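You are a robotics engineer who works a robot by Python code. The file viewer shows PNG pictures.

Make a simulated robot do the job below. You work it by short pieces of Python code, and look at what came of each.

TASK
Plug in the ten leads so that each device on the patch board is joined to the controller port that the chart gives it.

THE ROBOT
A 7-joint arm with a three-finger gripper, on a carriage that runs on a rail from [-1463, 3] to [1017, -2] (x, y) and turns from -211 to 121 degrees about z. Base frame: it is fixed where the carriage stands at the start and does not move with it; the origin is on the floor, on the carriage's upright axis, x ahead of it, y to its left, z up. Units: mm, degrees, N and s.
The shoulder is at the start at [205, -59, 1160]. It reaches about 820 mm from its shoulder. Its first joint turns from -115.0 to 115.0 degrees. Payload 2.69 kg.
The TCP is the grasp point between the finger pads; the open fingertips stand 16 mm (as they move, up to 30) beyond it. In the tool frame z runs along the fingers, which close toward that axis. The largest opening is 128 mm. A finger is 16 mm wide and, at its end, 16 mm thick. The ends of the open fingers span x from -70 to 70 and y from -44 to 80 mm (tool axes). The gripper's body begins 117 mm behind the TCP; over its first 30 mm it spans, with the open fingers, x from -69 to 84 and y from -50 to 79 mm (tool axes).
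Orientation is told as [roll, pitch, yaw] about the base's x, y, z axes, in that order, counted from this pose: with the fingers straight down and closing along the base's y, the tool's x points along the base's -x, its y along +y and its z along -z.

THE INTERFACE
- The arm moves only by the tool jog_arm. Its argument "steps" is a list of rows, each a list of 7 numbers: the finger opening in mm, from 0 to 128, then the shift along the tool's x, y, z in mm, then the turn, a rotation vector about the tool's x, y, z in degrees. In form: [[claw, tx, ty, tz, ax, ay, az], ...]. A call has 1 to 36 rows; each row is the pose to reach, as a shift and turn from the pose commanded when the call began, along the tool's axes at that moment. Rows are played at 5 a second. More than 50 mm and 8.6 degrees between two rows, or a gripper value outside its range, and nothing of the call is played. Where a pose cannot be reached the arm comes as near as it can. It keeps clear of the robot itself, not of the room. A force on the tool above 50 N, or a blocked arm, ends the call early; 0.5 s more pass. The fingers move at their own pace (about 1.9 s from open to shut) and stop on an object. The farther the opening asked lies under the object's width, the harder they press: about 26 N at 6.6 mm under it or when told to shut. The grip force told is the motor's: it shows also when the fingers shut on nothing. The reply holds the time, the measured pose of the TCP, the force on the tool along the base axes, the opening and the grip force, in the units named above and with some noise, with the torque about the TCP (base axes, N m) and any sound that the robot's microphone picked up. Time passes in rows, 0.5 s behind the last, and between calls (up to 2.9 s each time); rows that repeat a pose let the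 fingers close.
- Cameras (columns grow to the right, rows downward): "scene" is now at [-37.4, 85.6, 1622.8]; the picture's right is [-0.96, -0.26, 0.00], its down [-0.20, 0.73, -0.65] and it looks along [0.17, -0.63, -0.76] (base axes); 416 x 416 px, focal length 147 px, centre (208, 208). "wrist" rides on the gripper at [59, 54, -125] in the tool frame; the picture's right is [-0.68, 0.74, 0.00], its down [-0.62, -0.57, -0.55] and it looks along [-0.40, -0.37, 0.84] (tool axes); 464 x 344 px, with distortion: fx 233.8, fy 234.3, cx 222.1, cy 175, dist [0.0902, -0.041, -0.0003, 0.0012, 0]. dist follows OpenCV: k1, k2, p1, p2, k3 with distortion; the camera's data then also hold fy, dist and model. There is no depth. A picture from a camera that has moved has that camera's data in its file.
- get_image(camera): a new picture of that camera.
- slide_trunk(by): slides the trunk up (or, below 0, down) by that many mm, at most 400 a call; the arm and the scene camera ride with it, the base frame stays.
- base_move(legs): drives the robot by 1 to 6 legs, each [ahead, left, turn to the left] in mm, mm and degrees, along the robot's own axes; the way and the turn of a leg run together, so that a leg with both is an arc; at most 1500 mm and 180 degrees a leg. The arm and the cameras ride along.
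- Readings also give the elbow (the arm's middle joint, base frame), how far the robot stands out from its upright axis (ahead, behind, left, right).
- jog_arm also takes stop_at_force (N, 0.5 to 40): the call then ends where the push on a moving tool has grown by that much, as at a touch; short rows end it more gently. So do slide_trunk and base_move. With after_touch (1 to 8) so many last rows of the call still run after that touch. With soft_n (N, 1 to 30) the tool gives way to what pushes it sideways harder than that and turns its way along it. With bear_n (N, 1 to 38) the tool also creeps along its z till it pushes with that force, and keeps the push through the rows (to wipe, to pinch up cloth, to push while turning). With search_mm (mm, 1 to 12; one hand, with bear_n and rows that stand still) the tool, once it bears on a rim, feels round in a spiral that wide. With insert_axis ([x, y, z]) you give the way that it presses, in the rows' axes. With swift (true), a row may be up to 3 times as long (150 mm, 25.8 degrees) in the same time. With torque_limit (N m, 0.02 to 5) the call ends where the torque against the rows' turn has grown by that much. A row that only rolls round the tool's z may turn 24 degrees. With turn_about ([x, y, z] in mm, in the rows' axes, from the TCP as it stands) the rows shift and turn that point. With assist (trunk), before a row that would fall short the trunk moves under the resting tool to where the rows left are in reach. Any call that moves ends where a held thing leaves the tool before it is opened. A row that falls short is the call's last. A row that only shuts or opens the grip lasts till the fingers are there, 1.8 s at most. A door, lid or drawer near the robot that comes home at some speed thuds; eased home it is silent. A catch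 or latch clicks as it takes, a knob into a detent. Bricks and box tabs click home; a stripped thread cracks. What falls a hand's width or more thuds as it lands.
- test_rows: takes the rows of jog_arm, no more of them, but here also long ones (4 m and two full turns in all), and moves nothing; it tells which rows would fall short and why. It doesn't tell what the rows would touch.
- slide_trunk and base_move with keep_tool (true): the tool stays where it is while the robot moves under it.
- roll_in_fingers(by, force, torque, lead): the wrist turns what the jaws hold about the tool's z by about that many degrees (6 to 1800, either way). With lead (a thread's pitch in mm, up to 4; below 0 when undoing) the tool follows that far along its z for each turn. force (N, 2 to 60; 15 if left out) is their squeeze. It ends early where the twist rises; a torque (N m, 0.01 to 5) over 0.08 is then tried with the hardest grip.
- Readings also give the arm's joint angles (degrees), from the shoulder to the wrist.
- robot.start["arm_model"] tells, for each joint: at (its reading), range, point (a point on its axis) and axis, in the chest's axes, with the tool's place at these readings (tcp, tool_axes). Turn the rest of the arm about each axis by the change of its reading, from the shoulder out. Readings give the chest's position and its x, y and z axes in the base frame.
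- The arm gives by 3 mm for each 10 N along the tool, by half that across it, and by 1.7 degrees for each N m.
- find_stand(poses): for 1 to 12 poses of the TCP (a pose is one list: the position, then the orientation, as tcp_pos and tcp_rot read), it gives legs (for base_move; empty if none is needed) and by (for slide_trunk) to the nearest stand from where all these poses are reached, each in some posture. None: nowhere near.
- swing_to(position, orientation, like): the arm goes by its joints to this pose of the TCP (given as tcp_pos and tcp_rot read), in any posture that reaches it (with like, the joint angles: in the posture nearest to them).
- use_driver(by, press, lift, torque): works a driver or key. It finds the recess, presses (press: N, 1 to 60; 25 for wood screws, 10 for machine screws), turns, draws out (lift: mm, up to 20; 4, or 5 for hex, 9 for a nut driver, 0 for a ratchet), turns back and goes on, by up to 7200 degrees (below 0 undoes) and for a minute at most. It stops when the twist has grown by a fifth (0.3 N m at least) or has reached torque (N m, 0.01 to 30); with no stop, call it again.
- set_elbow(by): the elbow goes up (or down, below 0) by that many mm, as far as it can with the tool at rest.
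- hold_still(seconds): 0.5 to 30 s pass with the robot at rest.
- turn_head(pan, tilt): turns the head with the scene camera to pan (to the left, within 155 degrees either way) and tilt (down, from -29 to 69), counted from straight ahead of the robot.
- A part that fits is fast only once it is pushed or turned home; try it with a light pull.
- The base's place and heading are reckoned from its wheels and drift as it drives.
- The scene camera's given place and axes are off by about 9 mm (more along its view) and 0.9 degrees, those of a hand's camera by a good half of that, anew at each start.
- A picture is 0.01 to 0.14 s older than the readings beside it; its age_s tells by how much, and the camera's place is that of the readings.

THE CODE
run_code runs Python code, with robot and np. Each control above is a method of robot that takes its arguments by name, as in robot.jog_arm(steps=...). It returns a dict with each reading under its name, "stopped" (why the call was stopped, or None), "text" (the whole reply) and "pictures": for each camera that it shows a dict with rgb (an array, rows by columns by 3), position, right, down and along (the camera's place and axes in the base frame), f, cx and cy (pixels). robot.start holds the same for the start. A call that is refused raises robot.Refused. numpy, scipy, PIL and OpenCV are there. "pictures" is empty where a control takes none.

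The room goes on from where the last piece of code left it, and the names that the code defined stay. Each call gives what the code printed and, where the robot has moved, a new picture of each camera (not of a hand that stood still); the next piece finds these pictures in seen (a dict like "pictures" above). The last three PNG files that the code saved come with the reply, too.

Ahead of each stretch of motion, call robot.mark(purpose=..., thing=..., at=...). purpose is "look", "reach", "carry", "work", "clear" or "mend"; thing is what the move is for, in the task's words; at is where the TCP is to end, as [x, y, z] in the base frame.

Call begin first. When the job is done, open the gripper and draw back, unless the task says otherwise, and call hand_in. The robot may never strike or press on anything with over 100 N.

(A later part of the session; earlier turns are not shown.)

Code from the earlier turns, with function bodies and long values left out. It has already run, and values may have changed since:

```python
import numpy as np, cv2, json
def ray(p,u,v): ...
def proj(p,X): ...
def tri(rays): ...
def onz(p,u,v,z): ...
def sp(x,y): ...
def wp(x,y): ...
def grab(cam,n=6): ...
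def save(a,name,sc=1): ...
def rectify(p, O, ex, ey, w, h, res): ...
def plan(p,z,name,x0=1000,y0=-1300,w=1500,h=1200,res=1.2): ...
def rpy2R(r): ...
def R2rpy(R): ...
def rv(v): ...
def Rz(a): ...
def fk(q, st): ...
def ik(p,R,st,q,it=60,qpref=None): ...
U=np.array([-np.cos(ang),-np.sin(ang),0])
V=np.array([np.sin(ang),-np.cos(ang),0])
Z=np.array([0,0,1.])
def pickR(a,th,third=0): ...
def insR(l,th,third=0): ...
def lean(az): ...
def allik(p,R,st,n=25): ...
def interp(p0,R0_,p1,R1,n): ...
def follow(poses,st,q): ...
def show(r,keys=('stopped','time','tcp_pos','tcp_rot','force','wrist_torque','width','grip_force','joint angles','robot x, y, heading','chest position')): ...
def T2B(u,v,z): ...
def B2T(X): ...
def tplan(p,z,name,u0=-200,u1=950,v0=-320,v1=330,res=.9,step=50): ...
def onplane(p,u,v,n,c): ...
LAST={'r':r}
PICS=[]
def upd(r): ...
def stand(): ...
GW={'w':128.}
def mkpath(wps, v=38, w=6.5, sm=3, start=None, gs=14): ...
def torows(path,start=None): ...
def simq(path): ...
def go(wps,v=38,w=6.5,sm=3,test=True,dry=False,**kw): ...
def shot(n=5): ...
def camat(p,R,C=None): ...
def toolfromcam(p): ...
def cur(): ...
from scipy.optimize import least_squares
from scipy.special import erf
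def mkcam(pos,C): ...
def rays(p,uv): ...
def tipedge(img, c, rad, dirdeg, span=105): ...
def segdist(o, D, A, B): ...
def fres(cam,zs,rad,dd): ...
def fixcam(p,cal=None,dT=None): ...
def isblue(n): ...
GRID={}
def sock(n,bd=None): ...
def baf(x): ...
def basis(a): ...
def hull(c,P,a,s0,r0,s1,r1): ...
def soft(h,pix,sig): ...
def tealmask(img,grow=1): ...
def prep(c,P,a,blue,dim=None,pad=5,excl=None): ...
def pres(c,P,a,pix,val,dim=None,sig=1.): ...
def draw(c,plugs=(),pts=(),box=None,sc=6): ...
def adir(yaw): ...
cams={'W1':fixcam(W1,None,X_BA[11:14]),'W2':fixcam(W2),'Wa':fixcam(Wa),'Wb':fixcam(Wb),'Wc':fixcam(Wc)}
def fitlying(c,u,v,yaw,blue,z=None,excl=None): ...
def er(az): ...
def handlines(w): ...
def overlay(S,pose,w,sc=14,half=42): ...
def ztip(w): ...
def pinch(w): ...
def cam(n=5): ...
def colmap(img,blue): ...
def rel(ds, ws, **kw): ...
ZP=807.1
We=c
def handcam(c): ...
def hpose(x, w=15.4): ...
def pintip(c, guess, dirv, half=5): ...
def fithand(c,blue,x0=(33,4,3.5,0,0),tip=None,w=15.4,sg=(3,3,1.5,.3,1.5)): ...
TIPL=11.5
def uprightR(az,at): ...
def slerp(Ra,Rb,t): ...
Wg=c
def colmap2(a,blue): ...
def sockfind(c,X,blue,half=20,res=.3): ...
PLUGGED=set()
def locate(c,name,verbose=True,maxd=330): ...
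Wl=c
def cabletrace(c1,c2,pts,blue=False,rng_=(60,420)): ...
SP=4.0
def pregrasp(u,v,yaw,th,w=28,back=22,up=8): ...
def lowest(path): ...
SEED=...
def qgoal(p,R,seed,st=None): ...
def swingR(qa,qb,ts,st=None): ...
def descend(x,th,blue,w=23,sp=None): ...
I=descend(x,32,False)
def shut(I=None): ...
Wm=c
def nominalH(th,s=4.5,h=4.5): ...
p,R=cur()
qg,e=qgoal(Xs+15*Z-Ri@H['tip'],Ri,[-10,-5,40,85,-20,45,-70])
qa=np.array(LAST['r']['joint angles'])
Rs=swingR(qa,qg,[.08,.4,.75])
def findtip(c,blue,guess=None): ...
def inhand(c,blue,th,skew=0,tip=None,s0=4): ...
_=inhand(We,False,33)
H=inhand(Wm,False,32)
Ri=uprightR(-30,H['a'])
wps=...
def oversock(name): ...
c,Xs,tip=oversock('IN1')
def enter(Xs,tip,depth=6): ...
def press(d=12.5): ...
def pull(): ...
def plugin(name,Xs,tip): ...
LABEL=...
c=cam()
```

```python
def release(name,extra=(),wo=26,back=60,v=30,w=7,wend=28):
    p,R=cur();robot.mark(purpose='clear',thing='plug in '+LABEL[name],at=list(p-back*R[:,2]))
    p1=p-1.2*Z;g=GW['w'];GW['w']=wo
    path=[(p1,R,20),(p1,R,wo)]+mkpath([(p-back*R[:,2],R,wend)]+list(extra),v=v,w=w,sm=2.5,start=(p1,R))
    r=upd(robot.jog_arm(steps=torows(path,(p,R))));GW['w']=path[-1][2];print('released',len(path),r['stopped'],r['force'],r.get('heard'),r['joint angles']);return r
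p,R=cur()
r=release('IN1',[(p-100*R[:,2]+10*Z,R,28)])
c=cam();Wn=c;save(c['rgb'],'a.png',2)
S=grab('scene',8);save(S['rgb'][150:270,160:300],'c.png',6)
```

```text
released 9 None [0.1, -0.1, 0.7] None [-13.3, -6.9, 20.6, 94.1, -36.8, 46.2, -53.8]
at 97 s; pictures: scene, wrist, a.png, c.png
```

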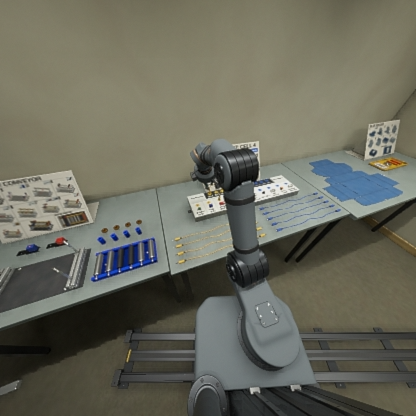

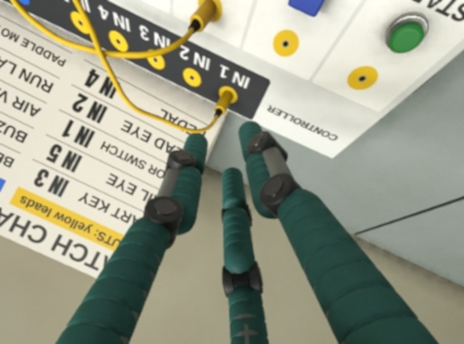

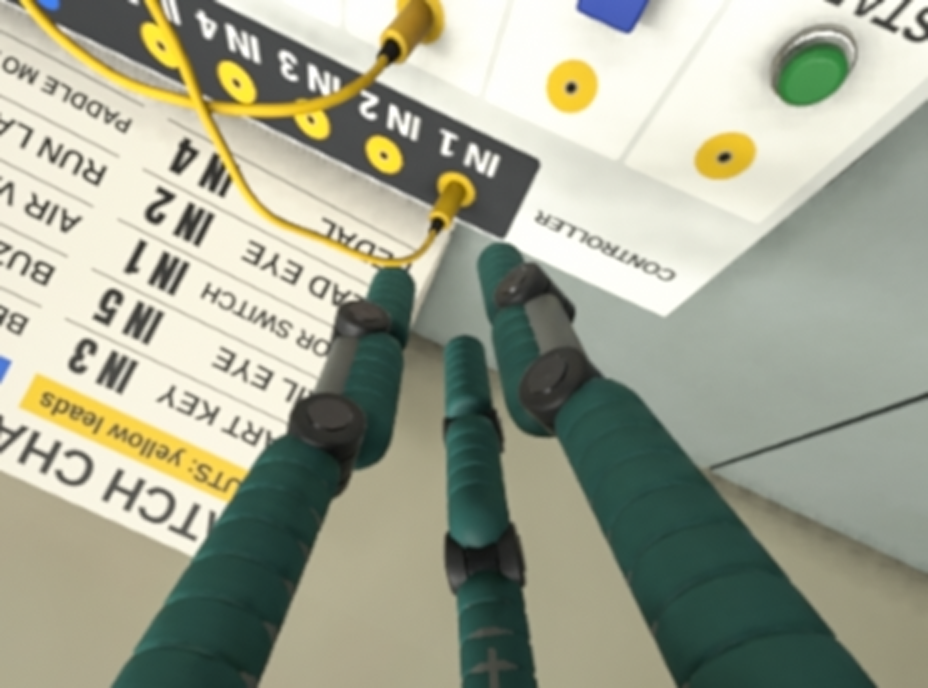

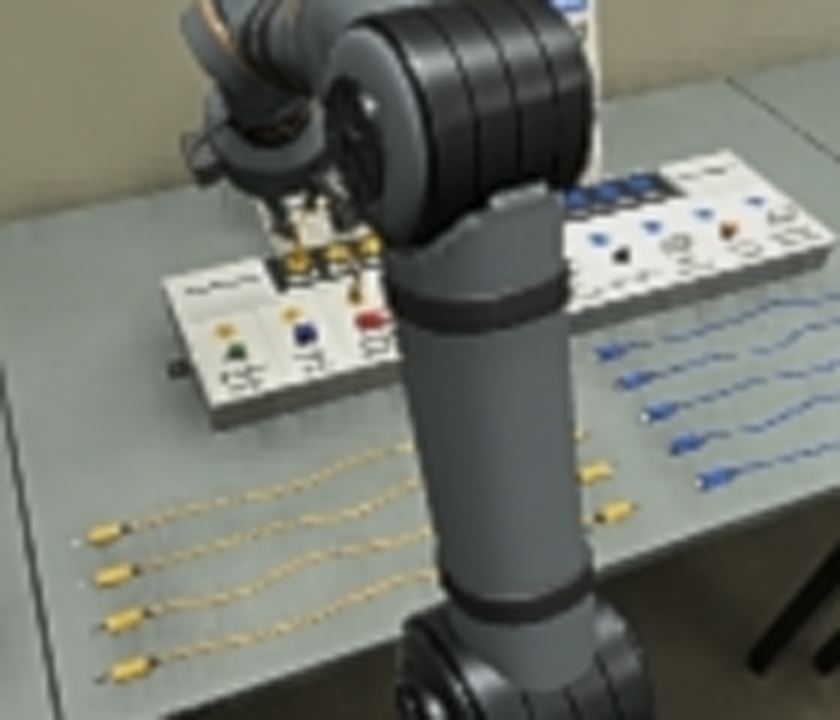

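```python
cA=fixcam(PICS[-2])
pts=[(385,62),(350,92),(300,108),(240,111),(160,97),(100,72),(50,35),(25,5),(432,240),(400,261),(330,247),(270,220),(232,165),(200,100),(175,50),(155,5)]
cabletrace(Wn,cA,[((x+.5)/2-.5,(y+.5)/2-.5) for x,y in pts],rng_=(110,420))
print({n:B2T(sock(n))[:2].round().tolist() for n in GRID})
```

```text
[192.  31.] [[162, 45, 954], [163, 47, 952], [169, 57, 936], [187, 85, 893], [187, 86, 892]]
[175.  46.] [[185, 80, 924], [187, 83, 921], [191, 88, 914], [195, 95, 905], [198, 100, 898], [201, 104, 893], [207, 114, 880], [216, 127, 862], [217, 130, 859], [223, 138, 848]]
[150.  54.] [[200, 87, 933], [200, 89, 932], [205, 95, 925], [259, 169, 840]]
[120.  55.] [[187, 57, 977], [227, 104, 930]]
[80. 48.] []
[50. 36.] []
[25. 17.] []
[12.  2.] [[287, 85, 947]]
[216. 120.] []
[200. 130.] []
[165. 123.] [[164, 89, 979], [165, 92, 977], [189, 151, 934]]
[135. 110.] [[172, 69, 993], [207, 131, 949]]
[116.  82.] []
[100.  50.] []
[87. 25.] [[308, 143, 871], [309, 145, 869], [327, 160, 852]]
[77.  2.] [[227, 59, 954]]
{'D1': [49.0, 92.0], 'D6': [419.0, 88.0], 'IN1': [157.0, 167.0], 'OUT1': [417.0, 165.0], 'D2': [121.0, 91.0], 'D7': [491.0, 88.0], 'IN2': [203.0, 167.0], 'OUT2': [463.0, 165.0], 'D3': [193.0, 90.0], 'D8': [563.0, 87.0], 'IN3': [249.0, 167.0], 'OUT3': [509.0, 164.0], 'D4': [265.0, 90.0], 'D9': [635.0, 86.0], 'IN4': [295.0, 166.0], 'OUT4': [555.0, 164.0], 'D5': [337.0, 89.0], 'D10': [707.0, 86.0], 'IN5': [341.0, 166.0], 'OUT5': [601.0, 164.0]}
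at 97 s; pictures: none, as the robot has not moved
```

```python
for (u,v) in [(310,-85),(270,-165),(330,-205),(380,-130)]:
    print((u,v))
    for sg in (1,-1):
        q=np.array(SEED['R'],float)
        for yaw in np.arange(0,91,15)*sg:
            pp,Rp=pregrasp(u,v,yaw,33,back=0,up=0);q,e=ik(pp,Rp,stand(),q,it=100)
            if abs(yaw)%30==0 and (sg<0 or yaw>0) or abs(yaw)==45: print('  ',yaw,q.round().astype(int).tolist(),round(e))
for n in ['D1','D2','D4','D5','IN2','IN3','IN4','IN5']:
    out=[];q=np.array(SEED['iL'],float)
    for az in (-80,-60,-30,0,20,40):
        Rr=uprightR(az,H['a']);q,e=ik(sock(n)-Rr@H['tip'],Rr,stand(),q,it=100);out.append((az,int(q[3]),int(q[5]),int(q[6]),round(e)))
    print(n,out)
```

```text
(310, -85)
   30 [16, -46, 42, 147, -133, 71, -99] 0
   45 [43, -75, 42, 146, -145, 72, -102] 0
   60 [69, -93, 43, 140, -164, 69, -107] 0
   90 [112, -121, 44, 105, -164, 21, -121] 61
   0 [-8, -12, 46, 123, -99, 68, -122] 0
   -30 [-13, -1, 59, 85, -78, 92, -151] 0
   -45 [-12, 2, 69, 60, -80, 114, -166] 0
   -60 [2, -12, 74, 46, -82, 133, -172] 19
   -90 [10, -12, 77, 35, -82, 153, -172] 60
(270, -165)
   30 [39, -92, 42, 147, -108, 66, -97] 0
   45 [63, -112, 42, 147, -128, 70, -99] 0
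   60 [85, -119, 42, 147, -158, 75, -103] 0
   90 [86, -112, 30, 147, -164, 54, -119] 68
   0 [-11, -18, 42, 143, -100, 66, -102] 0
   -30 [-15, -3, 49, 112, -74, 80, -131] 0
   -45 [-14, 1, 55, 96, -69, 94, -141] 0
   -60 [-12, 4, 61, 79, -68, 109, -150] 0
   -90 [-1, 3, 75, 45, -81, 152, -172] 0
(330, -205)
   30 [63, -106, 42, 147, -119, 68, -98] 0
   45 [87, -118, 42, 147, -146, 73, -101] 0
   60 [98, -119, 40, 147, -164, 72, -108] 18
   90 [112, -119, 30, 132, -164, 31, -125] 87
   0 [14, -45, 42, 147, -100, 65, -97] 0
   -30 [5, -21, 47, 120, -75, 76, -124] 0
   -45 [3, -14, 51, 105, -69, 87, -135] 0
   -60 [3, -7, 57, 89, -66, 101, -144] 0
   -90 [7, 1, 70, 56, -73, 136, -162] 0
(380, -130)
   30 [42, -66, 42, 146, -138, 72, -101] 0
   45 [62, -80, 42, 147, -158, 75, -104] 0
   60 [112, -118, 46, 118, -164, 47, -114] 13
   90 [112, -112, 41, 108, -164, 16, -124] 82
   0 [1, -12, 44, 133, -112, 66, -112] 0
   -30 [-6, 0, 54, 97, -82, 82, -143] 0
   -45 [-5, 3, 62, 75, -78, 100, -157] 0
   -60 [2, -2, 73, 50, -82, 124, -172] 3
   -90 [18, -14, 76, 37, -82, 147, -172] 49
D1 [(-80, 59, 91, -8, 0), (-60, 84, 67, -6, 0), (-30, 106, 37, -13, 0), (0, 112, 15, -60, 0), (20, 96, 23, -121, 0), (40, 81, 43, -160, 0)]
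D2 [(-80, 68, 82, -7, 0), (-60, 90, 59, -7, 0), (-30, 110, 30, -18, 0), (0, 107, 16, -82, 0), (20, 91, 29, -136, 0), (40, 76, 50, -170, 0)]
D4 [(-80, 72, 70, -13, 0), (-60, 92, 48, -17, 0), (-30, 106, 21, -45, 0), (0, 92, 26, -121, 0), (20, 76, 45, -159, 0), (40, 24, 82, -172, 17)]
D5 [(-80, 69, 67, -20, 0), (-60, 88, 44, -25, 0), (-30, 99, 22, -65, 0), (0, 83, 34, -136, 0), (20, 66, 55, -168, 0), (40, 11, 89, -172, 40)]
IN2 [(-80, 13, 104, -42, 7), (-60, 2, 94, -69, 0), (-30, 3, 80, -104, 0), (0, 8, 83, -147, 0), (20, 21, 85, -172, 5), (40, 15, 88, -172, 5)]
IN3 [(-80, 13, 101, -44, 6), (-60, 2, 92, -72, 0), (-30, 3, 80, -109, 0), (0, 8, 84, -151, 0), (20, 68, 56, -172, 0), (40, 4, 94, -172, 20)]
IN4 [(-80, 13, 98, -47, 9), (-60, 2, 90, -74, 0), (-30, 3, 80, -113, 0), (0, 9, 85, -155, 0), (20, 59, 61, -172, 0), (40, 10, 89, -172, 34)]
IN5 [(-80, 9, 96, -51, 13), (-60, 2, 88, -76, 0), (-30, 3, 80, -116, 0), (0, 9, 86, -157, 0), (20, 2, 94, -164, 0), (40, 18, 82, -172, 48)]
at 97 s; pictures: none, as the robot has not moved
```

```python
for n,ref,L in [('tail rear-right top','D2',[(Wg,(885,138)),(Wl,(797,118))]),('tail front-right top','D2',[(Wg,(850,66)),(Wl,(766,72))]),
            ('door rear-right top','D3',[(Wg,(613,262)),(Wl,(622,212))]),('door front-right top','D3',[(Wg,(575,208)),(Wl,(596,172))]),
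            ('head top','D4',[(Wg,(470,335)),(Wl,(512,275))]),
            ('belt top','D6',[(cams['Wa'],(1040,612)),(cams['W2'],(935,467)),(Wl,(368,338))]),
            ('buzzer top','D7',[(cams['Wa'],(928,703)),(cams['W2'],(860,541)),(Wl,(317,361))]),
            ('valve top','D8',[(cams['Wa'],(843,776)),(cams['W2'],(801,607)),(Wl,(282,383))]),
            ('lamp top','D9',[(cams['W2'],(748,669)),(Wl,(246,403)),(Wg,(172,450))]),
            ('start top','D1',[(cams['Wb'],(926,327)),(cams['W1'],(428,739)),(Wn,(1218,118))])]:
    X,e=tri([ray(p_,*wp(*a_)) for p_,a_ in L]);print(n,(B2T(X)-B2T(sock(ref))).round(1),np.round(e,1))
tplan(cams['Wa'],846,'a.png',u0=380,u1=760,v0=-10,v1=120,res=.35,step=10)
```

```text
tail rear-right top [  8.1 -32.1  18.2] [0.7 0.7]
tail front-right top [  3.8 -48.6  29.9] [0.7 0.7]
door rear-right top [  1.1 -36.5  27.8] [0.2 0.2]
door front-right top [ -2.3 -51.6  31.2] [0.3 0.3]
head top [  5.1 -33.9  22. ] [0.9 0.9]
belt top [ -3.6 -40.6  15.3] [1.8 1.4 0.7]
buzzer top [ -3.1 -43.9  14.4] [0.3 0.9 1. ]
valve top [ -3.5 -42.9  12.4] [0.6 0.9 1.4]
lamp top [ -4.1 -43.2  16. ] [1.5 0.7 1. ]
start top [ -1.9 -40.7  11. ] [1.9 1.  2.2]
at 97 s; pictures: a.png
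```

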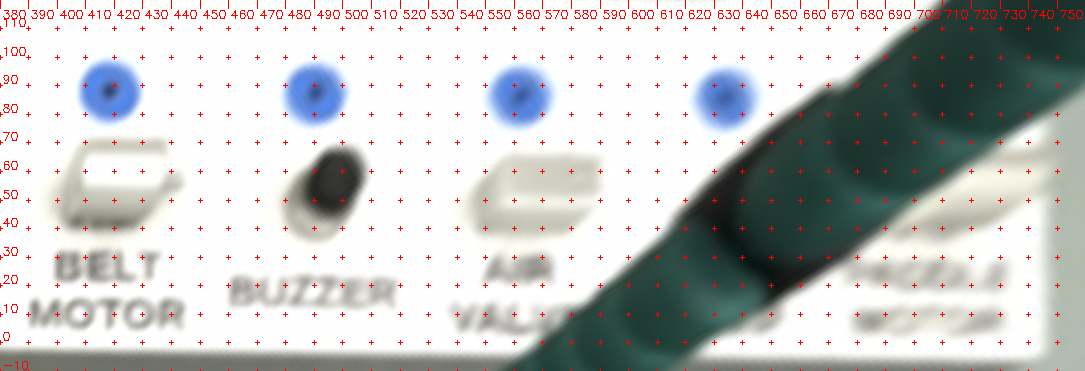

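```python
def reachwps(x,th,seed,via=None,start=None,q0=None,zv=945):
    p,R=start if start is not None else cur();pp,Rp=pregrasp(*x,th);qg,e=qgoal(pp,Rp,seed)
    assert e<1,('pregrasp out of reach',qg,e)
    qa=np.array(LAST['r']['joint angles']) if q0 is None else q0
    Rs=swingR(qa,qg,[.27,.54,.8]);P0=p+R@pinch(28);Pg=pp+Rp@pinch(28)
    P1=(Pg+(P0-Pg)*.27)*[1,1,0]+zv*Z if via is None else via
    return [(P0+(P1-P0)*(i+1)/3-Rs[i]@pinch(28),Rs[i],28) for i in range(3)]+[(pp+40*Z-10*Rp[:,2],Rp,28),(pp,Rp,28)]
def check(wps,v=34,w=7.5,start=None,q0=None):
    path=mkpath(wps,v,w,start=start);qs,wo=simq(path);st_=np.abs(np.diff(qs,axis=0)).max(0)
    t=robot.test_rows(steps=torows(path)[:36])['text']
    print(len(path),'rows;',t[:200],'| end',qs[-1].round(),'err',round(wo,1),'step',st_.round())
    return len(path)<=36 and 'every row is in reach' in t and wo<1 and st_.max()<16
def lookplug(x,blue):
    c=cam();x,e=fitlying(c,*x,blue);t,R=c['tool'];print('plug',x,round(e,2),'pinch',B2T(t+R@pinch(28)))
    save(draw(c,[(T2B(x[0],x[1],ZP),adir(x[2]))],box=(170,90,280,200),sc=6),'a.png');return x,e
x=np.array([-101,-79.5,180.]);wps=reachwps(x,31,'L',zv=930)
robot.mark(purpose='reach',thing='left plug of the second yellow lead',at=list(pregrasp(*x,31,back=0,up=0)[0]))
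if check(wps):
    r=go(wps,v=34,w=7.5);x,e=lookplug(x,False)
    if e<.15: I=descend(x,31,False)
```

```text
19 rows; every row is in reach | end [-15.  15.  45. 118.  42.  77. -94.] err 0.1 step [ 1.  3.  5. 13. 10. 12.  6.]
go 19 rows; stopped None err 2.0 mm 0.2 deg F [0.6, -0.5, 0.6] w 27.7 0.0 q [-14.2, 14.8, 45.4, 117.7, 42.0, 77.1, -93.8] chest 1029.7
plug [-101.74  -78.72  179.75] 0.1 pinch [-84.56 -78.34 828.08]
touch: stopped in row 8:  F [0.8, -0.5, 0.8] T [-0.02, -0.03, -0.02] [-99.76 -80.4  178.29] {'s': 6.16, 'lat': -2.03, 'dyaw': -1.36, 'z': 809.4, 'e': 0.08, 'w': 22.3, 'th': 31.0}
at 104 s; pictures: scene, wrist, a.png, b.png
```

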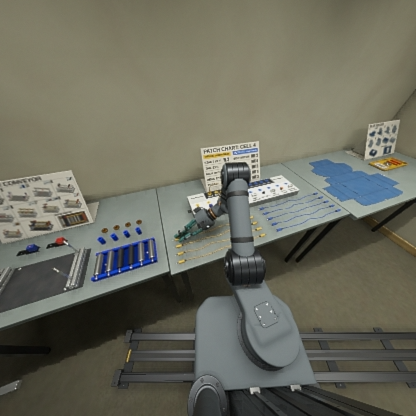

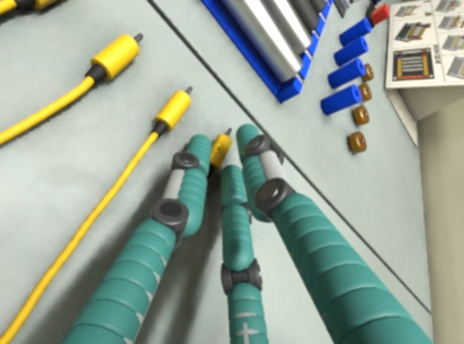

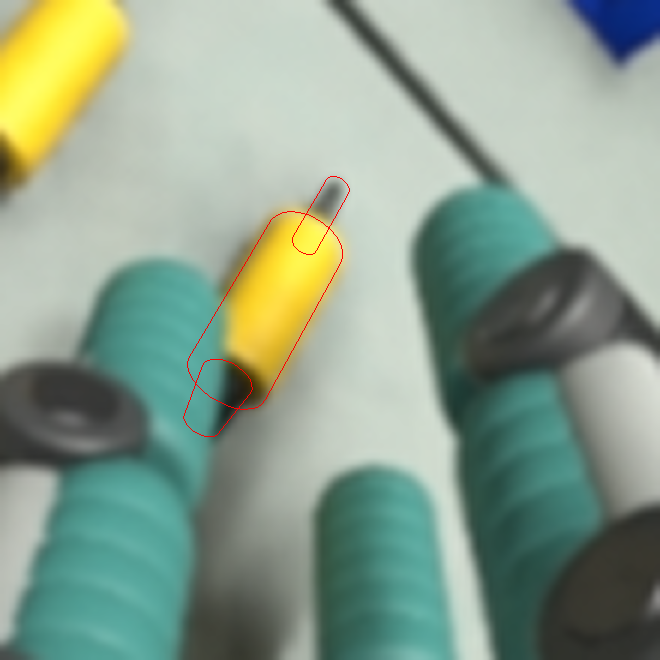

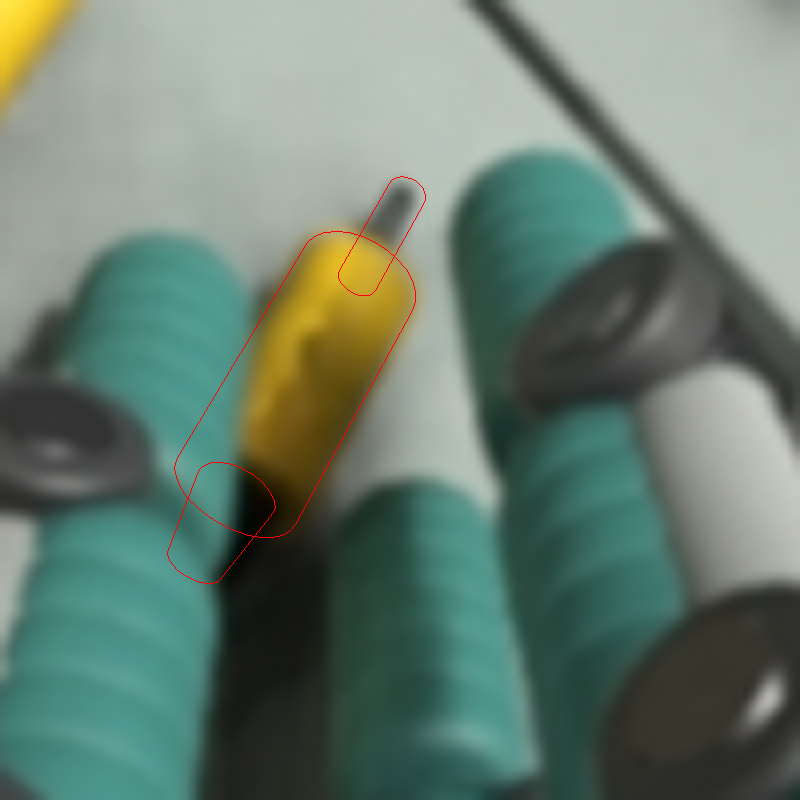

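```python
def grip(th,blue,I=None):
    global H
    r=shut(I);c=cam();H=inhand(c,blue,th)
    save(draw(handcam(c),[],[H['tip']],box=(205,112,255,172),sc=6),'a.png')
    return 13<r['width']<18.5 and r['grip_force']>12
def carrywps(name,az,vias,seed,lift=(0,0,55),over=15,high=50):
    # vias: places of the pin's tip (table frame) with the share of the turn done there
    p,R=cur();Ri=uprightR(az,H['a']);Xs=sock(name)+SHIFT
    qg,e=qgoal(Xs+over*Z-Ri@H['tip'],Ri,seed);assert e<1,('socket out of reach',qg,e)
    Rs=swingR(LAST['r']['joint angles'],qg,[f for _,f in vias])
    wps=[(p+lift[0]*U+lift[1]*V+lift[2]*Z,R,6)]+[(T2B(*P)-Rk@H['tip'],Rk,6) for (P,f),Rk in zip(vias,Rs)]
    wps+=[(Xs+high*Z-Ri@H['tip'],Ri,6),(Xs+over*Z-Ri@H['tip'],Ri,6)]
    robot.mark(purpose='carry',thing=('blue' if isblue(name) else 'yellow')+' lead, to '+LABEL[name],at=list(Xs-Ri@H['tip']))
    return wps
SHIFT=-2.5*U-.5*V+2.5*Z
if grip(31,False):
    wps=carrywps('IN2',-45,[((0,-10,895),.35),((110,80,930),.7),((180,140,925),1)],[-8,-5,45,70,-35,55,-50],lift=(22,5,45),high=60)
    if check(wps,32,7):
        r=go(wps,v=32,w=7);c,Xs,tip=oversock('IN2');save(c['rgb'],'c.png',2)
```

```text
rel 3 stopped None F [0.0, -0.9, 0.0] T [-0.03, -0.01, -0.01] w 15.3 22.7 {}
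in hand [231.5  129.25] 5.04 -73 [31.2   4.13  4.57 -0.04 -0.23] [-0.18  6.59 54.14]
23 rows; would fall short: row 12, 13, 14, 15 (row 12: the arm is stretched; short by 17.0 mm and 4.0 degrees; another posture of the arm reaches the last pose; with assist the robot looks for a place from whi | end [-63.  61.  76.   2. -42.  90. -87.] err 9.9 step [18. 23.  6. 16. 15. 14. 10.]
at 112 s; pictures: scene, wrist, a.png
```

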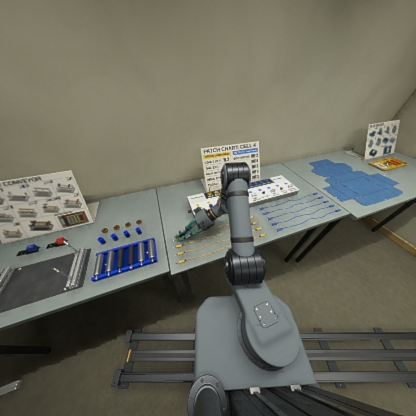

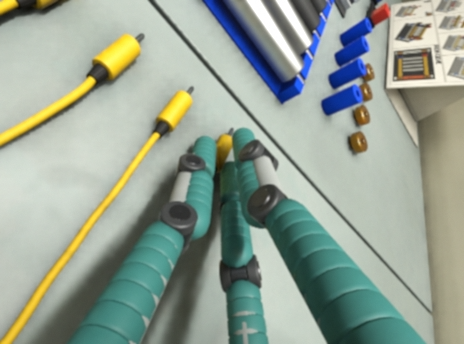

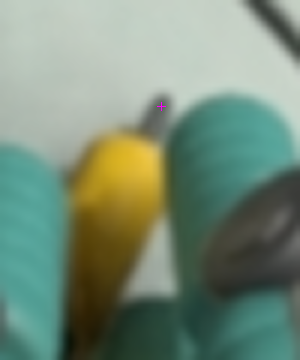

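```python
def carrywps(name,az,vias,seed,lift=(0,0,55),over=15,high=50,joint=False):
    p,R=cur();Ri=uprightR(az,H['a']);Xs=sock(name)+SHIFT
    qg,e=qgoal(Xs+over*Z-Ri@H['tip'],Ri,seed);assert e<1,('socket out of reach',qg,e)
    Rs=swingR(LAST['r']['joint angles'],qg,[f for _,f in vias]) if joint else [slerp(R,Ri,f) for _,f in vias]
    wps=[(p+lift[0]*U+lift[1]*V+lift[2]*Z,R,6)]+[(T2B(*P)-Rk@H['tip'],Rk,6) for (P,f),Rk in zip(vias,Rs)]
    wps+=[(Xs+high*Z-Ri@H['tip'],Ri,6),(Xs+over*Z-Ri@H['tip'],Ri,6)]
    robot.mark(purpose='carry',thing=('blue' if isblue(name) else 'yellow')+' lead, to '+LABEL[name],at=list(Xs-Ri@H['tip']))
    return wps
wps=carrywps('IN2',-45,[((0,-35,880),.45),((105,55,910),.92),((175,135,912),1)],[-8,-5,45,70,-35,55,-50],lift=(22,5,45),high=55)
if check(wps,32,7):
    r=go(wps,v=32,w=7);c,Xs,tip=oversock('IN2');save(c['rgb'],'c.png',2)
```

```text
24 rows; every row is in reach | end [-21.   8.  42.  74. -43.  51. -45.] err 0.0 step [2. 1. 5. 6. 6. 3. 5.]
go 24 rows; stopped None err 2.7 mm 0.4 deg F [0.5, -0.1, 0.7] w 15.3 22.3 q [-20.3, 7.1, 42.0, 73.0, -42.7, 51.6, -45.2] chest 1029.7
sockets [('D2', [-3.5, 1.2]), ('IN2', [-1.4, 2.7]), ('IN5', [1.7, 2.1])] shift [-2.6 -0.4  3.4]
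hole [200.1  166.64 848.72] True tip [199.79 168.82 864.31] axis [ 0.01  0.   -1.  ]
at 121 s; pictures: scene, wrist, b.png, c.png
```

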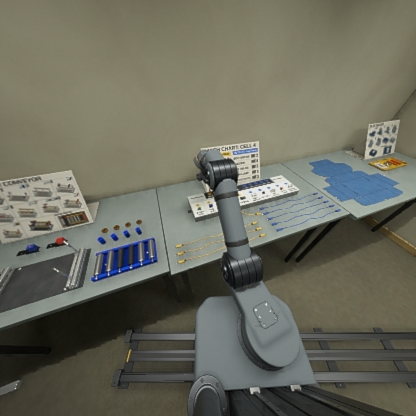

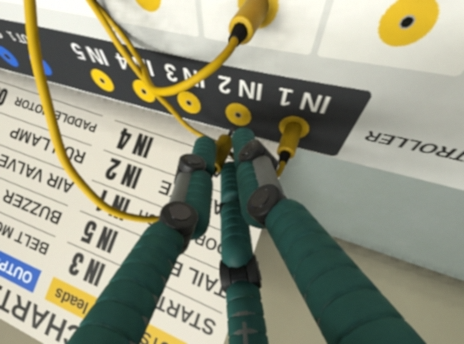

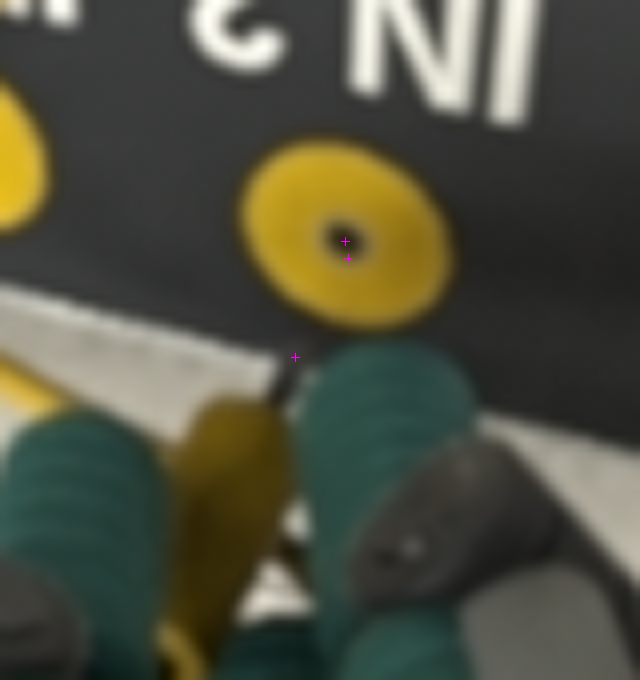

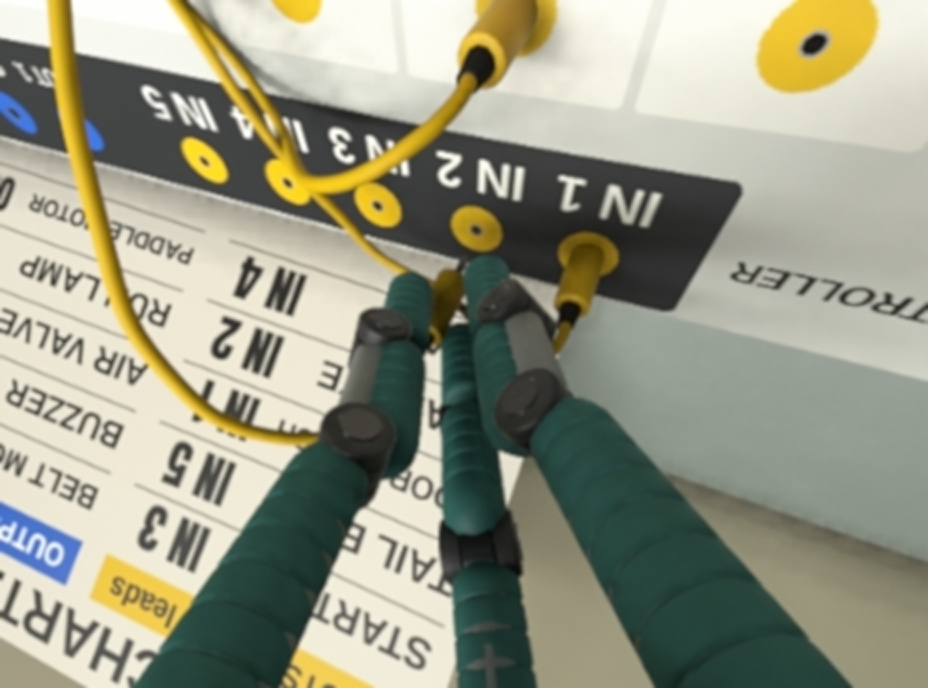

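```python
ok=plugin('IN2',Xs,tip)
if ok:
    p,R=cur();r=release('IN2',[(p-100*R[:,2]+10*Z,R,28)])
    c=cam();save(c['rgb'],'a.png',2)
    S=grab('scene',8);save(S['rgb'][150:270,170:310],'c.png',6)
```

```text
rel 8 stopped stopped in row 8: the force on the tool changed by as much as was asked; the commanded pose now lies on the row's line, as far along as the tool got F [-0.4, 2.0, 2.1] T [0.0, 0.01, -0.03] w 15.3 23.2 {'stopped in row 8': "the force on the tool changed by as much as was asked; the commanded pose now lies on the row's line, as far along as the tool got"}
  went [ -2.    4.3 -16.1] h 15.6
NOT IN
at 125 s; pictures: scene, wrist
```

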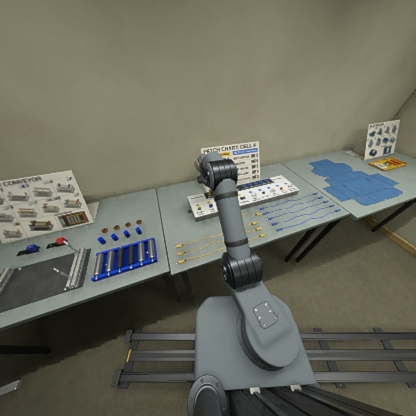

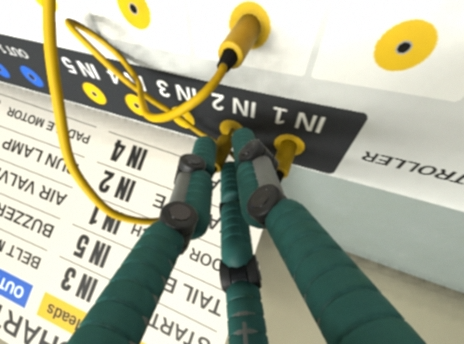

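```python
c,Xs2,tip2=oversock('IN2')
save(np.hstack([draw(c,box=(208,110,253,155),sc=14),draw(c,[],[Xs2,tip2],box=(208,110,253,155),sc=14)]),'b.png')
```

```text
sockets [('D2', [-4.3, 1.0]), ('IN5', [1.8, 3.1])] shift [-3.5 -0.6  3.5]
hole [199.2  166.42 848.8 ] False tip [199.5  164.76 848.81] axis [ 0. -0. -1.]
at 127 s; pictures: b.png
```

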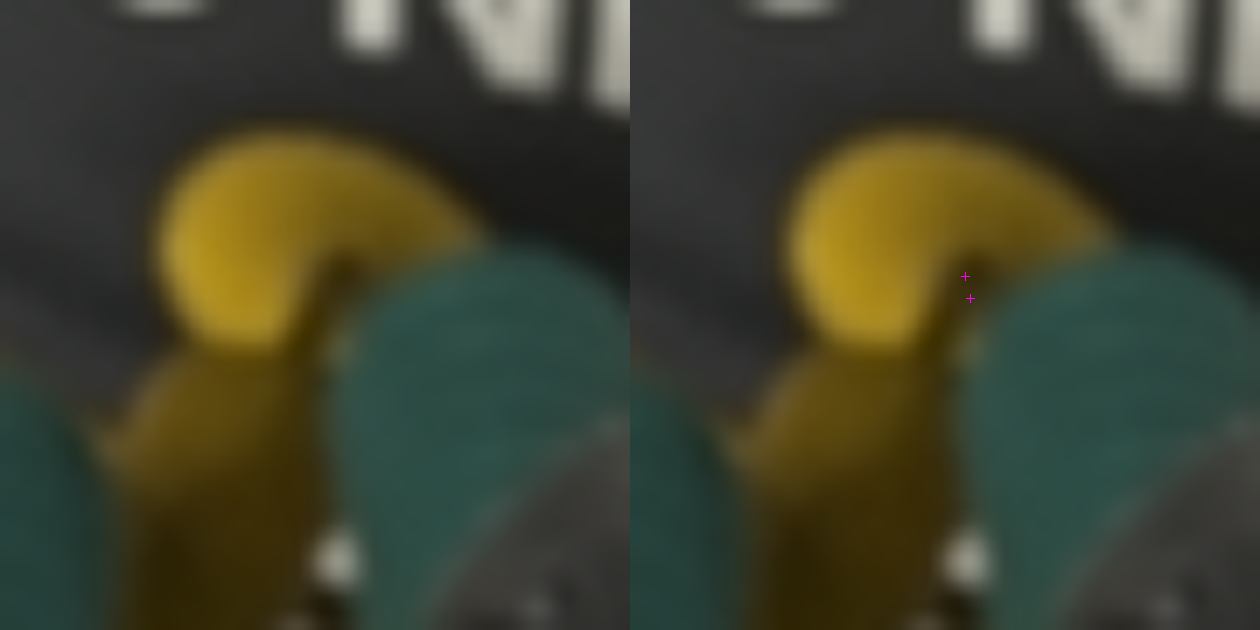

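```python
print(seen['wrist']['position'],PICS[-1]['position'],PICS[-2]['position'])
robot.mark(purpose='mend',thing='plug into port IN 2',at=list(cur()[0]+2*V-11*Z))
p0=cur()[0];q0=np.array(LAST['r']['tcp_pos'])
r=rel([2*Z+.6*V,3*Z+1.8*V-.3*U,3*Z+1.8*V-.3*U],6)
c,Xs2,tip2=oversock('IN2');print(B2T(cur()[0])-B2T(p0),B2T(r['tcp_pos'])-B2T(q0))
save(np.hstack([draw(c,box=(208,105,253,150),sc=12),draw(c,[],[Xs2,tip2],box=(208,105,253,150),sc=12)]),'b.png')
```

```text
[ 570.8 -634.5  977.4] [ 570.8 -634.5  977.2] [ 571.7  -638.7   993.02]
rel 3 stopped None F [-0.9, -0.7, 0.1] T [0.01, -0.06, -0.01] w 15.3 22.7 {}
sockets [('OUT1', [2.9, 3.3]), ('D2', [-3.8, 2.2]), ('IN5', [1.2, 3.3])] shift [-2.9  0.7  3.1]
hole [199.72 167.78 848.36] False tip [199.77 168.5  850.66] axis [ 0.  0. -1.]
[0.47 3.89 2.11] [-0.49  2.82  2.4 ]
at 131 s; pictures: scene, wrist, b.png
```

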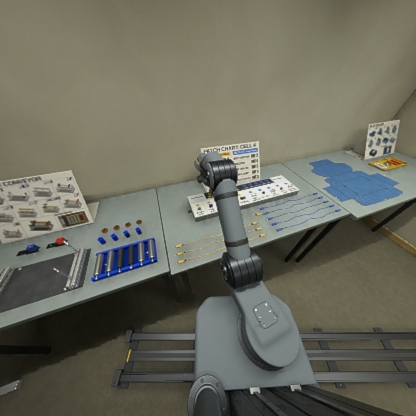

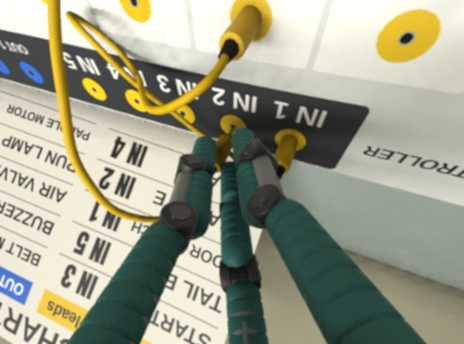

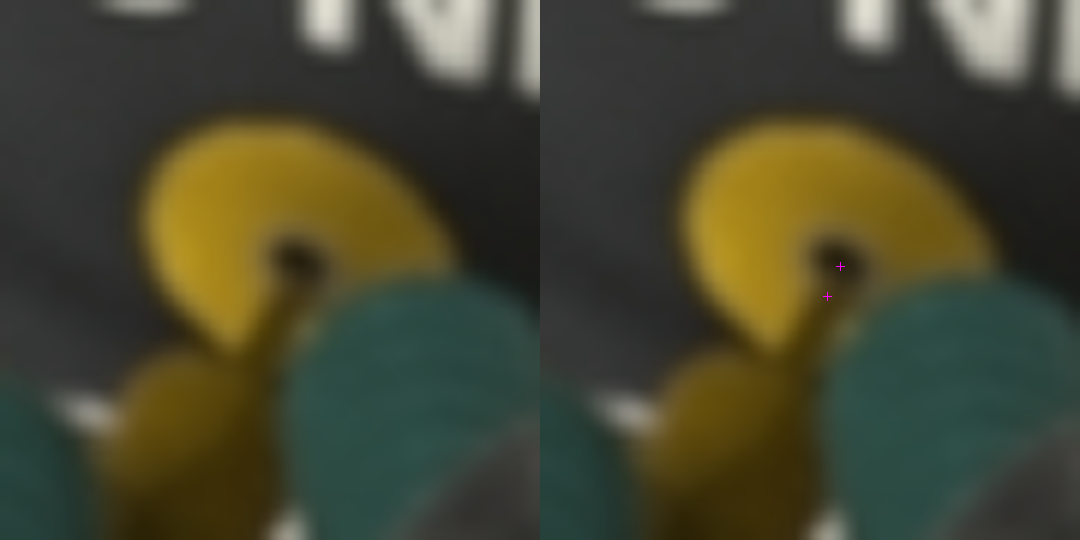

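```python
robot.mark(purpose='work',thing='plug into port IN 2',at=list(cur()[0]-14*Z))
z0=np.array(LAST['r']['tcp_pos'])
r=rel([-.3*V-Z*z for z in (1.5,3,4.5,6,7.5,8.8)],6,stop_at_force=5);print(B2T(r['tcp_pos'])-B2T(z0))
def finish(name):
    r=press()
    if 'snap' not in str(r.get('heard')): print('NO SNAP');return False
    r=pull();ok=r['force'][2]<-1 or r.get('mean force',[0,0,0])[2]<-1
    print('holds' if ok else 'PULL UNCLEAR')
    if ok: PLUGGED.add(name)
    return ok
ok=(not r['stopped']) and finish('IN2')
if ok:
    p,R=cur();r=release('IN2',[(p-100*R[:,2]+10*Z,R,28)])
    c=cam();save(c['rgb'],'a.png',2)
    S=grab('scene',8);save(S['rgb'][150:270,170:310],'c.png',6)
else: c,Xs2,tip2=oversock('IN2')
```

```text
rel 6 stopped None F [-0.2, -0.5, 4.5] T [-0.05, 0.08, -0.03] w 15.3 22.7 {}
[ 0.3   0.85 -6.4 ]
rel 6 stopped None F [-0.9, 0.6, 8.7] T [-0.15, 0.12, -0.01] w 15.3 22.8 {'heard': 'snap'}
rel 4 stopped None F [-0.1, -0.7, 0.8] T [-0.05, -0.04, -0.01] w 15.3 23.0 {'mean force': [-0.33, -0.62, 0.24]}
PULL UNCLEAR
sockets [('D2', [-4.2, 2.5]), ('D4', [1.5, 2.3])] shift [-2.9  0.2  4.6]
hole [199.77 167.28 849.89] False tip [200.   168.02 836.9 ] axis [ 0. -0. -1.]
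at 138 s; pictures: scene, wrist, b.png
```

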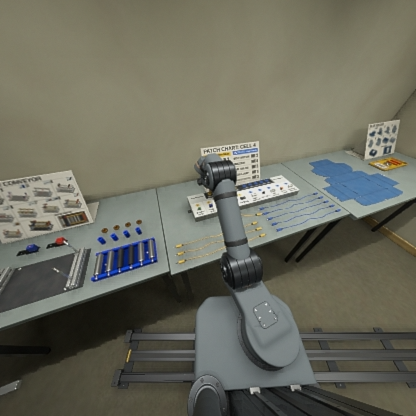

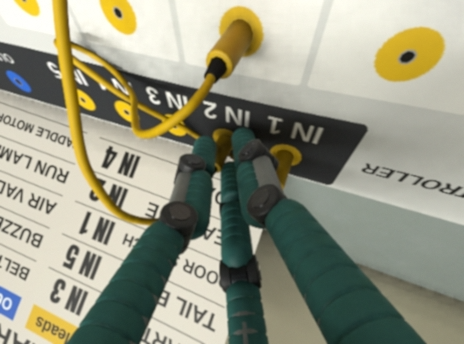

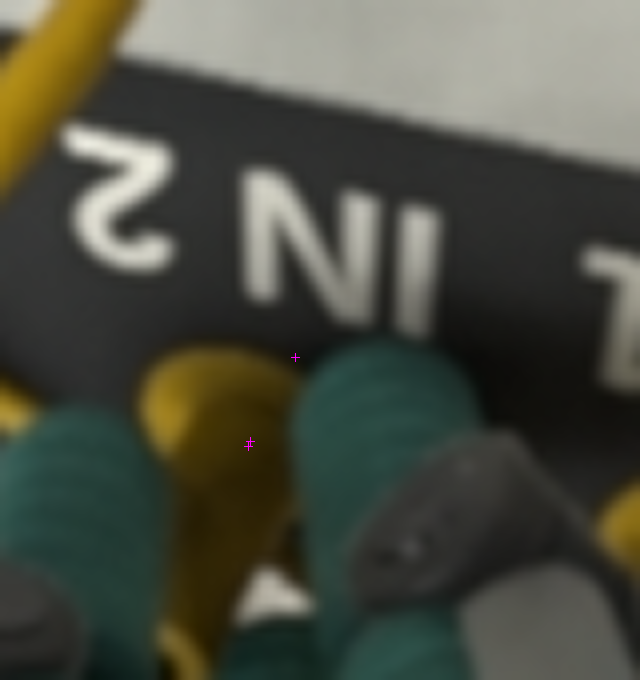

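```python
def pull():
    F=LAST['r']['force'][2];d=max(F,0)/1.55+2.3
    r=rel([Z*d*.55,Z*d,Z*d,Z*d],6)
    if min(r['force'][2],r['mean force'][2])>-1.2 and not r.get('heard'): r=rel([Z*2.2,Z*2.2,Z*2.2],6)
    return r
r=rel([Z*2.7,Z*2.7,Z*2.7],6)
if r['force'][2]<-1:
    PLUGGED.add('IN2');p,R=cur();r=release('IN2',[(p-100*R[:,2]+10*Z,R,28)])
    c=cam();save(c['rgb'],'a.png',2)
    S=grab('scene',8);save(S['rgb'][150:270,170:310],'c.png',6)
```

```text
rel 3 stopped None F [0.5, 0.4, -5.7] T [0.11, -0.07, 0.0] w 15.3 22.8 {'mean force': [0.26, -0.27, -5.3]}
released 9 None [0.4, 0.2, 0.3] None [-22.6, 5.6, 30.0, 77.9, -43.8, 61.1, -48.6]
at 144 s; pictures: scene, wrist, a.png, c.png
```

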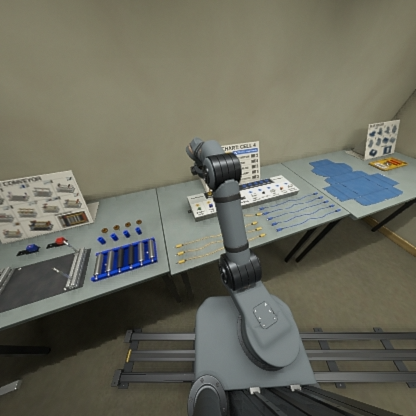

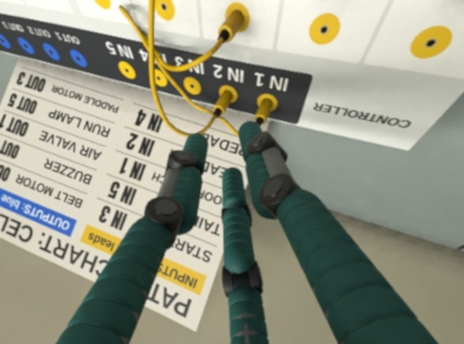

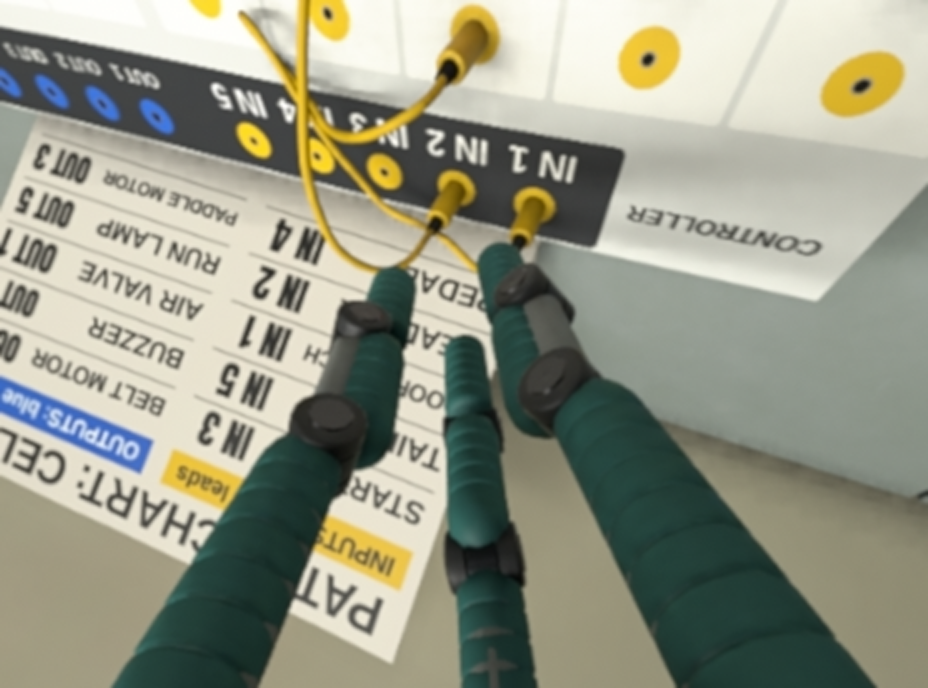

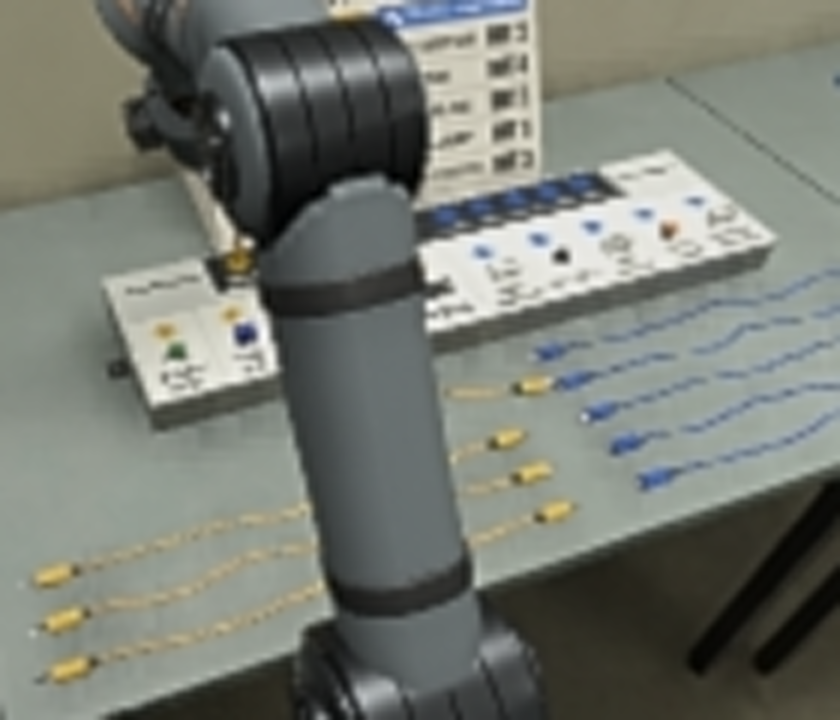

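```python
def blob(S,X,blue,rad=4):
    uv=proj(S,X)[0];col=colmap(S['rgb'],blue)
    for it in range(4):
        x0,y0=np.round(uv).astype(int);yy,xx=np.mgrid[y0-rad:y0+rad+1,x0-rad:x0+rad+1];v_=col[yy,xx];v_=v_-np.median(v_)
        w=np.clip(v_-.45*v_.max(),0,None)*(np.hypot(xx-uv[0],yy-uv[1])<rad);uv=np.array([(w*xx).sum(),(w*yy).sum()])/w.sum()
    return uv
SC={'x':np.zeros(6)}
def fixscene(S,x=None):
    x=SC['x'] if x is None else x;d=dict(S);C=np.stack([S['right'],S['down'],S['along']],1)
    d['position']=S['position']+C@x[:3];C=C@rv(x[3:]);d['right'],d['down'],d['along']=C[:,0],C[:,1],C[:,2];return d
ref=[((-115.5,-122),(54,575),0),((-116,-165),(65,621),0),((325,-125.6),(507,438),0),((325,-168),(532,474),0),((321,-211),(555,513),0)]
bl=[fitlying(cams['Wa'],441,v_,180,True)[0] for v_ in (-42,-85,-128,-171,-214)];br=[fitlying(cams['Wa'],856,v_,0,True) for v_ in (-46,-89,-132,-175,-218)];print(bl,br)
for b_,px in zip(bl[2:],[(603,412),(627,443),(656,479)]): ref.append(((b_[0]-14,b_[1]),px,1))
ob_=[]
for (u_,v_),px,blu in ref:
    uv=np.array([170+(px[0]+.5)/6-.5,150+(px[1]+.5)/6-.5]);ob_.append((T2B(u_,v_,ZP),blob(S,onz(S,*uv,ZP),blu)))
for n,px in [('D6',(484,252)),('D7',(540,240)),('D8',(592,227)),('D9',(644,214)),('D10',(695,202)),('D1',(166,330))]:
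    uv=np.array([170+(px[0]+.5)/6-.5,150+(px[1]+.5)/6-.5]);ob_.append((sock(n)+SHIFT,blob(S,onz(S,*uv,847),isblue(n),3) if n!='D1' else uv))
o_=least_squares(lambda x:np.r_[np.concatenate([(proj(fixscene(S,x),X)[0]-uv)/.4 for X,uv in ob_]),x/[9,9,12,.9,.9,.9]],np.zeros(6),loss='soft_l1');SC['x']=o_.x;print(o_.x,(o_.fun[:-6]*.4).round(1))
def sceneplan(name,u0,u1,v0,v1,res=.6):
    S=fixscene(grab('scene',10));tplan(S,ZP,name,u0=u0,u1=u1,v0=v0,v1=v1,res=res,step=50);return S
Sx=sceneplan('c.png',200,520,-240,20)
print(B2T(onz(Sx,*blob(Sx,T2B(375,-72,ZP),False),ZP)))
```

```text
[array([441.6 , -39.68, 178.61]), array([441.19, -83.08, 178.71]), array([ 441.04, -126.96,  179.06]), array([ 440.77, -169.06,  179.2 ]), array([ 440.45, -212.3 ,  179.58])] [(array([854.7 , -39.95, -13.78]), 0.18121139784253648), (array([854.31, -82.99, -12.85]), 0.1779965810908554), (array([ 853.52, -127.03,  -13.15]), 0.18896346252891102), (array([ 853.49, -169.93,  -10.41]), 0.1913182849065338), (array([ 854.96, -216.64,   -0.27]), 0.12085225194393184)]
[ 3.88  6.3  -1.5  -0.58  0.38  0.45] [-0.  -0.1  0.1 -0.   0.2 -0.1  0.4 -0.1  0.3 -0.3 -0.4  0.2 -0.2  0.2 -0.2  0.3  0.1  0.1 -0.1 -0.   0.  -0.1  0.1 -0.1  0.  -0.1 -0.5  0. ]
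[385.83 -74.37 807.1 ]
at 144 s; pictures: c.png
```

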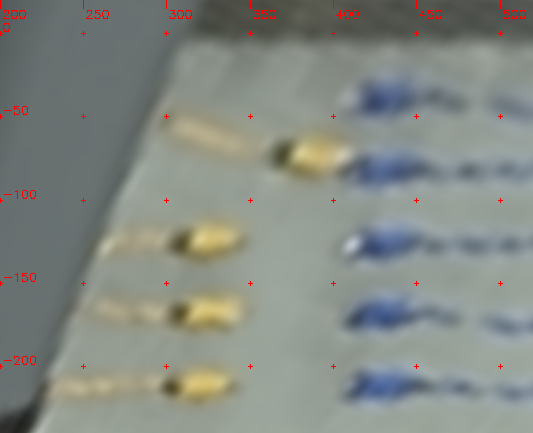

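```python
x=np.array([372,-72,-7.]);wps=reachwps(x,33,'R',via=T2B(310,-62,950))
robot.mark(purpose='reach',thing='right plug of the second yellow lead',at=list(pregrasp(*x,33,back=0,up=0)[0]))
if check(wps):
    r=go(wps,v=34,w=7.5);x,e=lookplug(x,False)
```

```text
24 rows; every row is in reach | end [ -11.   -1.   46.  110.  -94.   71. -137.] err 0.2 step [1. 1. 5. 3. 3. 3. 7.]
go 24 rows; stopped None err 5.3 mm 0.2 deg F [0.4, 0.7, -0.1] w 27.1 0.0 q [-9.9, -1.7, 46.0, 111.4, -94.5, 71.2, -136.1] chest 1029.3
plug [368.15 -73.92  -8.99] 0.08 pinch [357.82 -75.6  828.35]
at 149 s; pictures: scene, wrist, a.png
```

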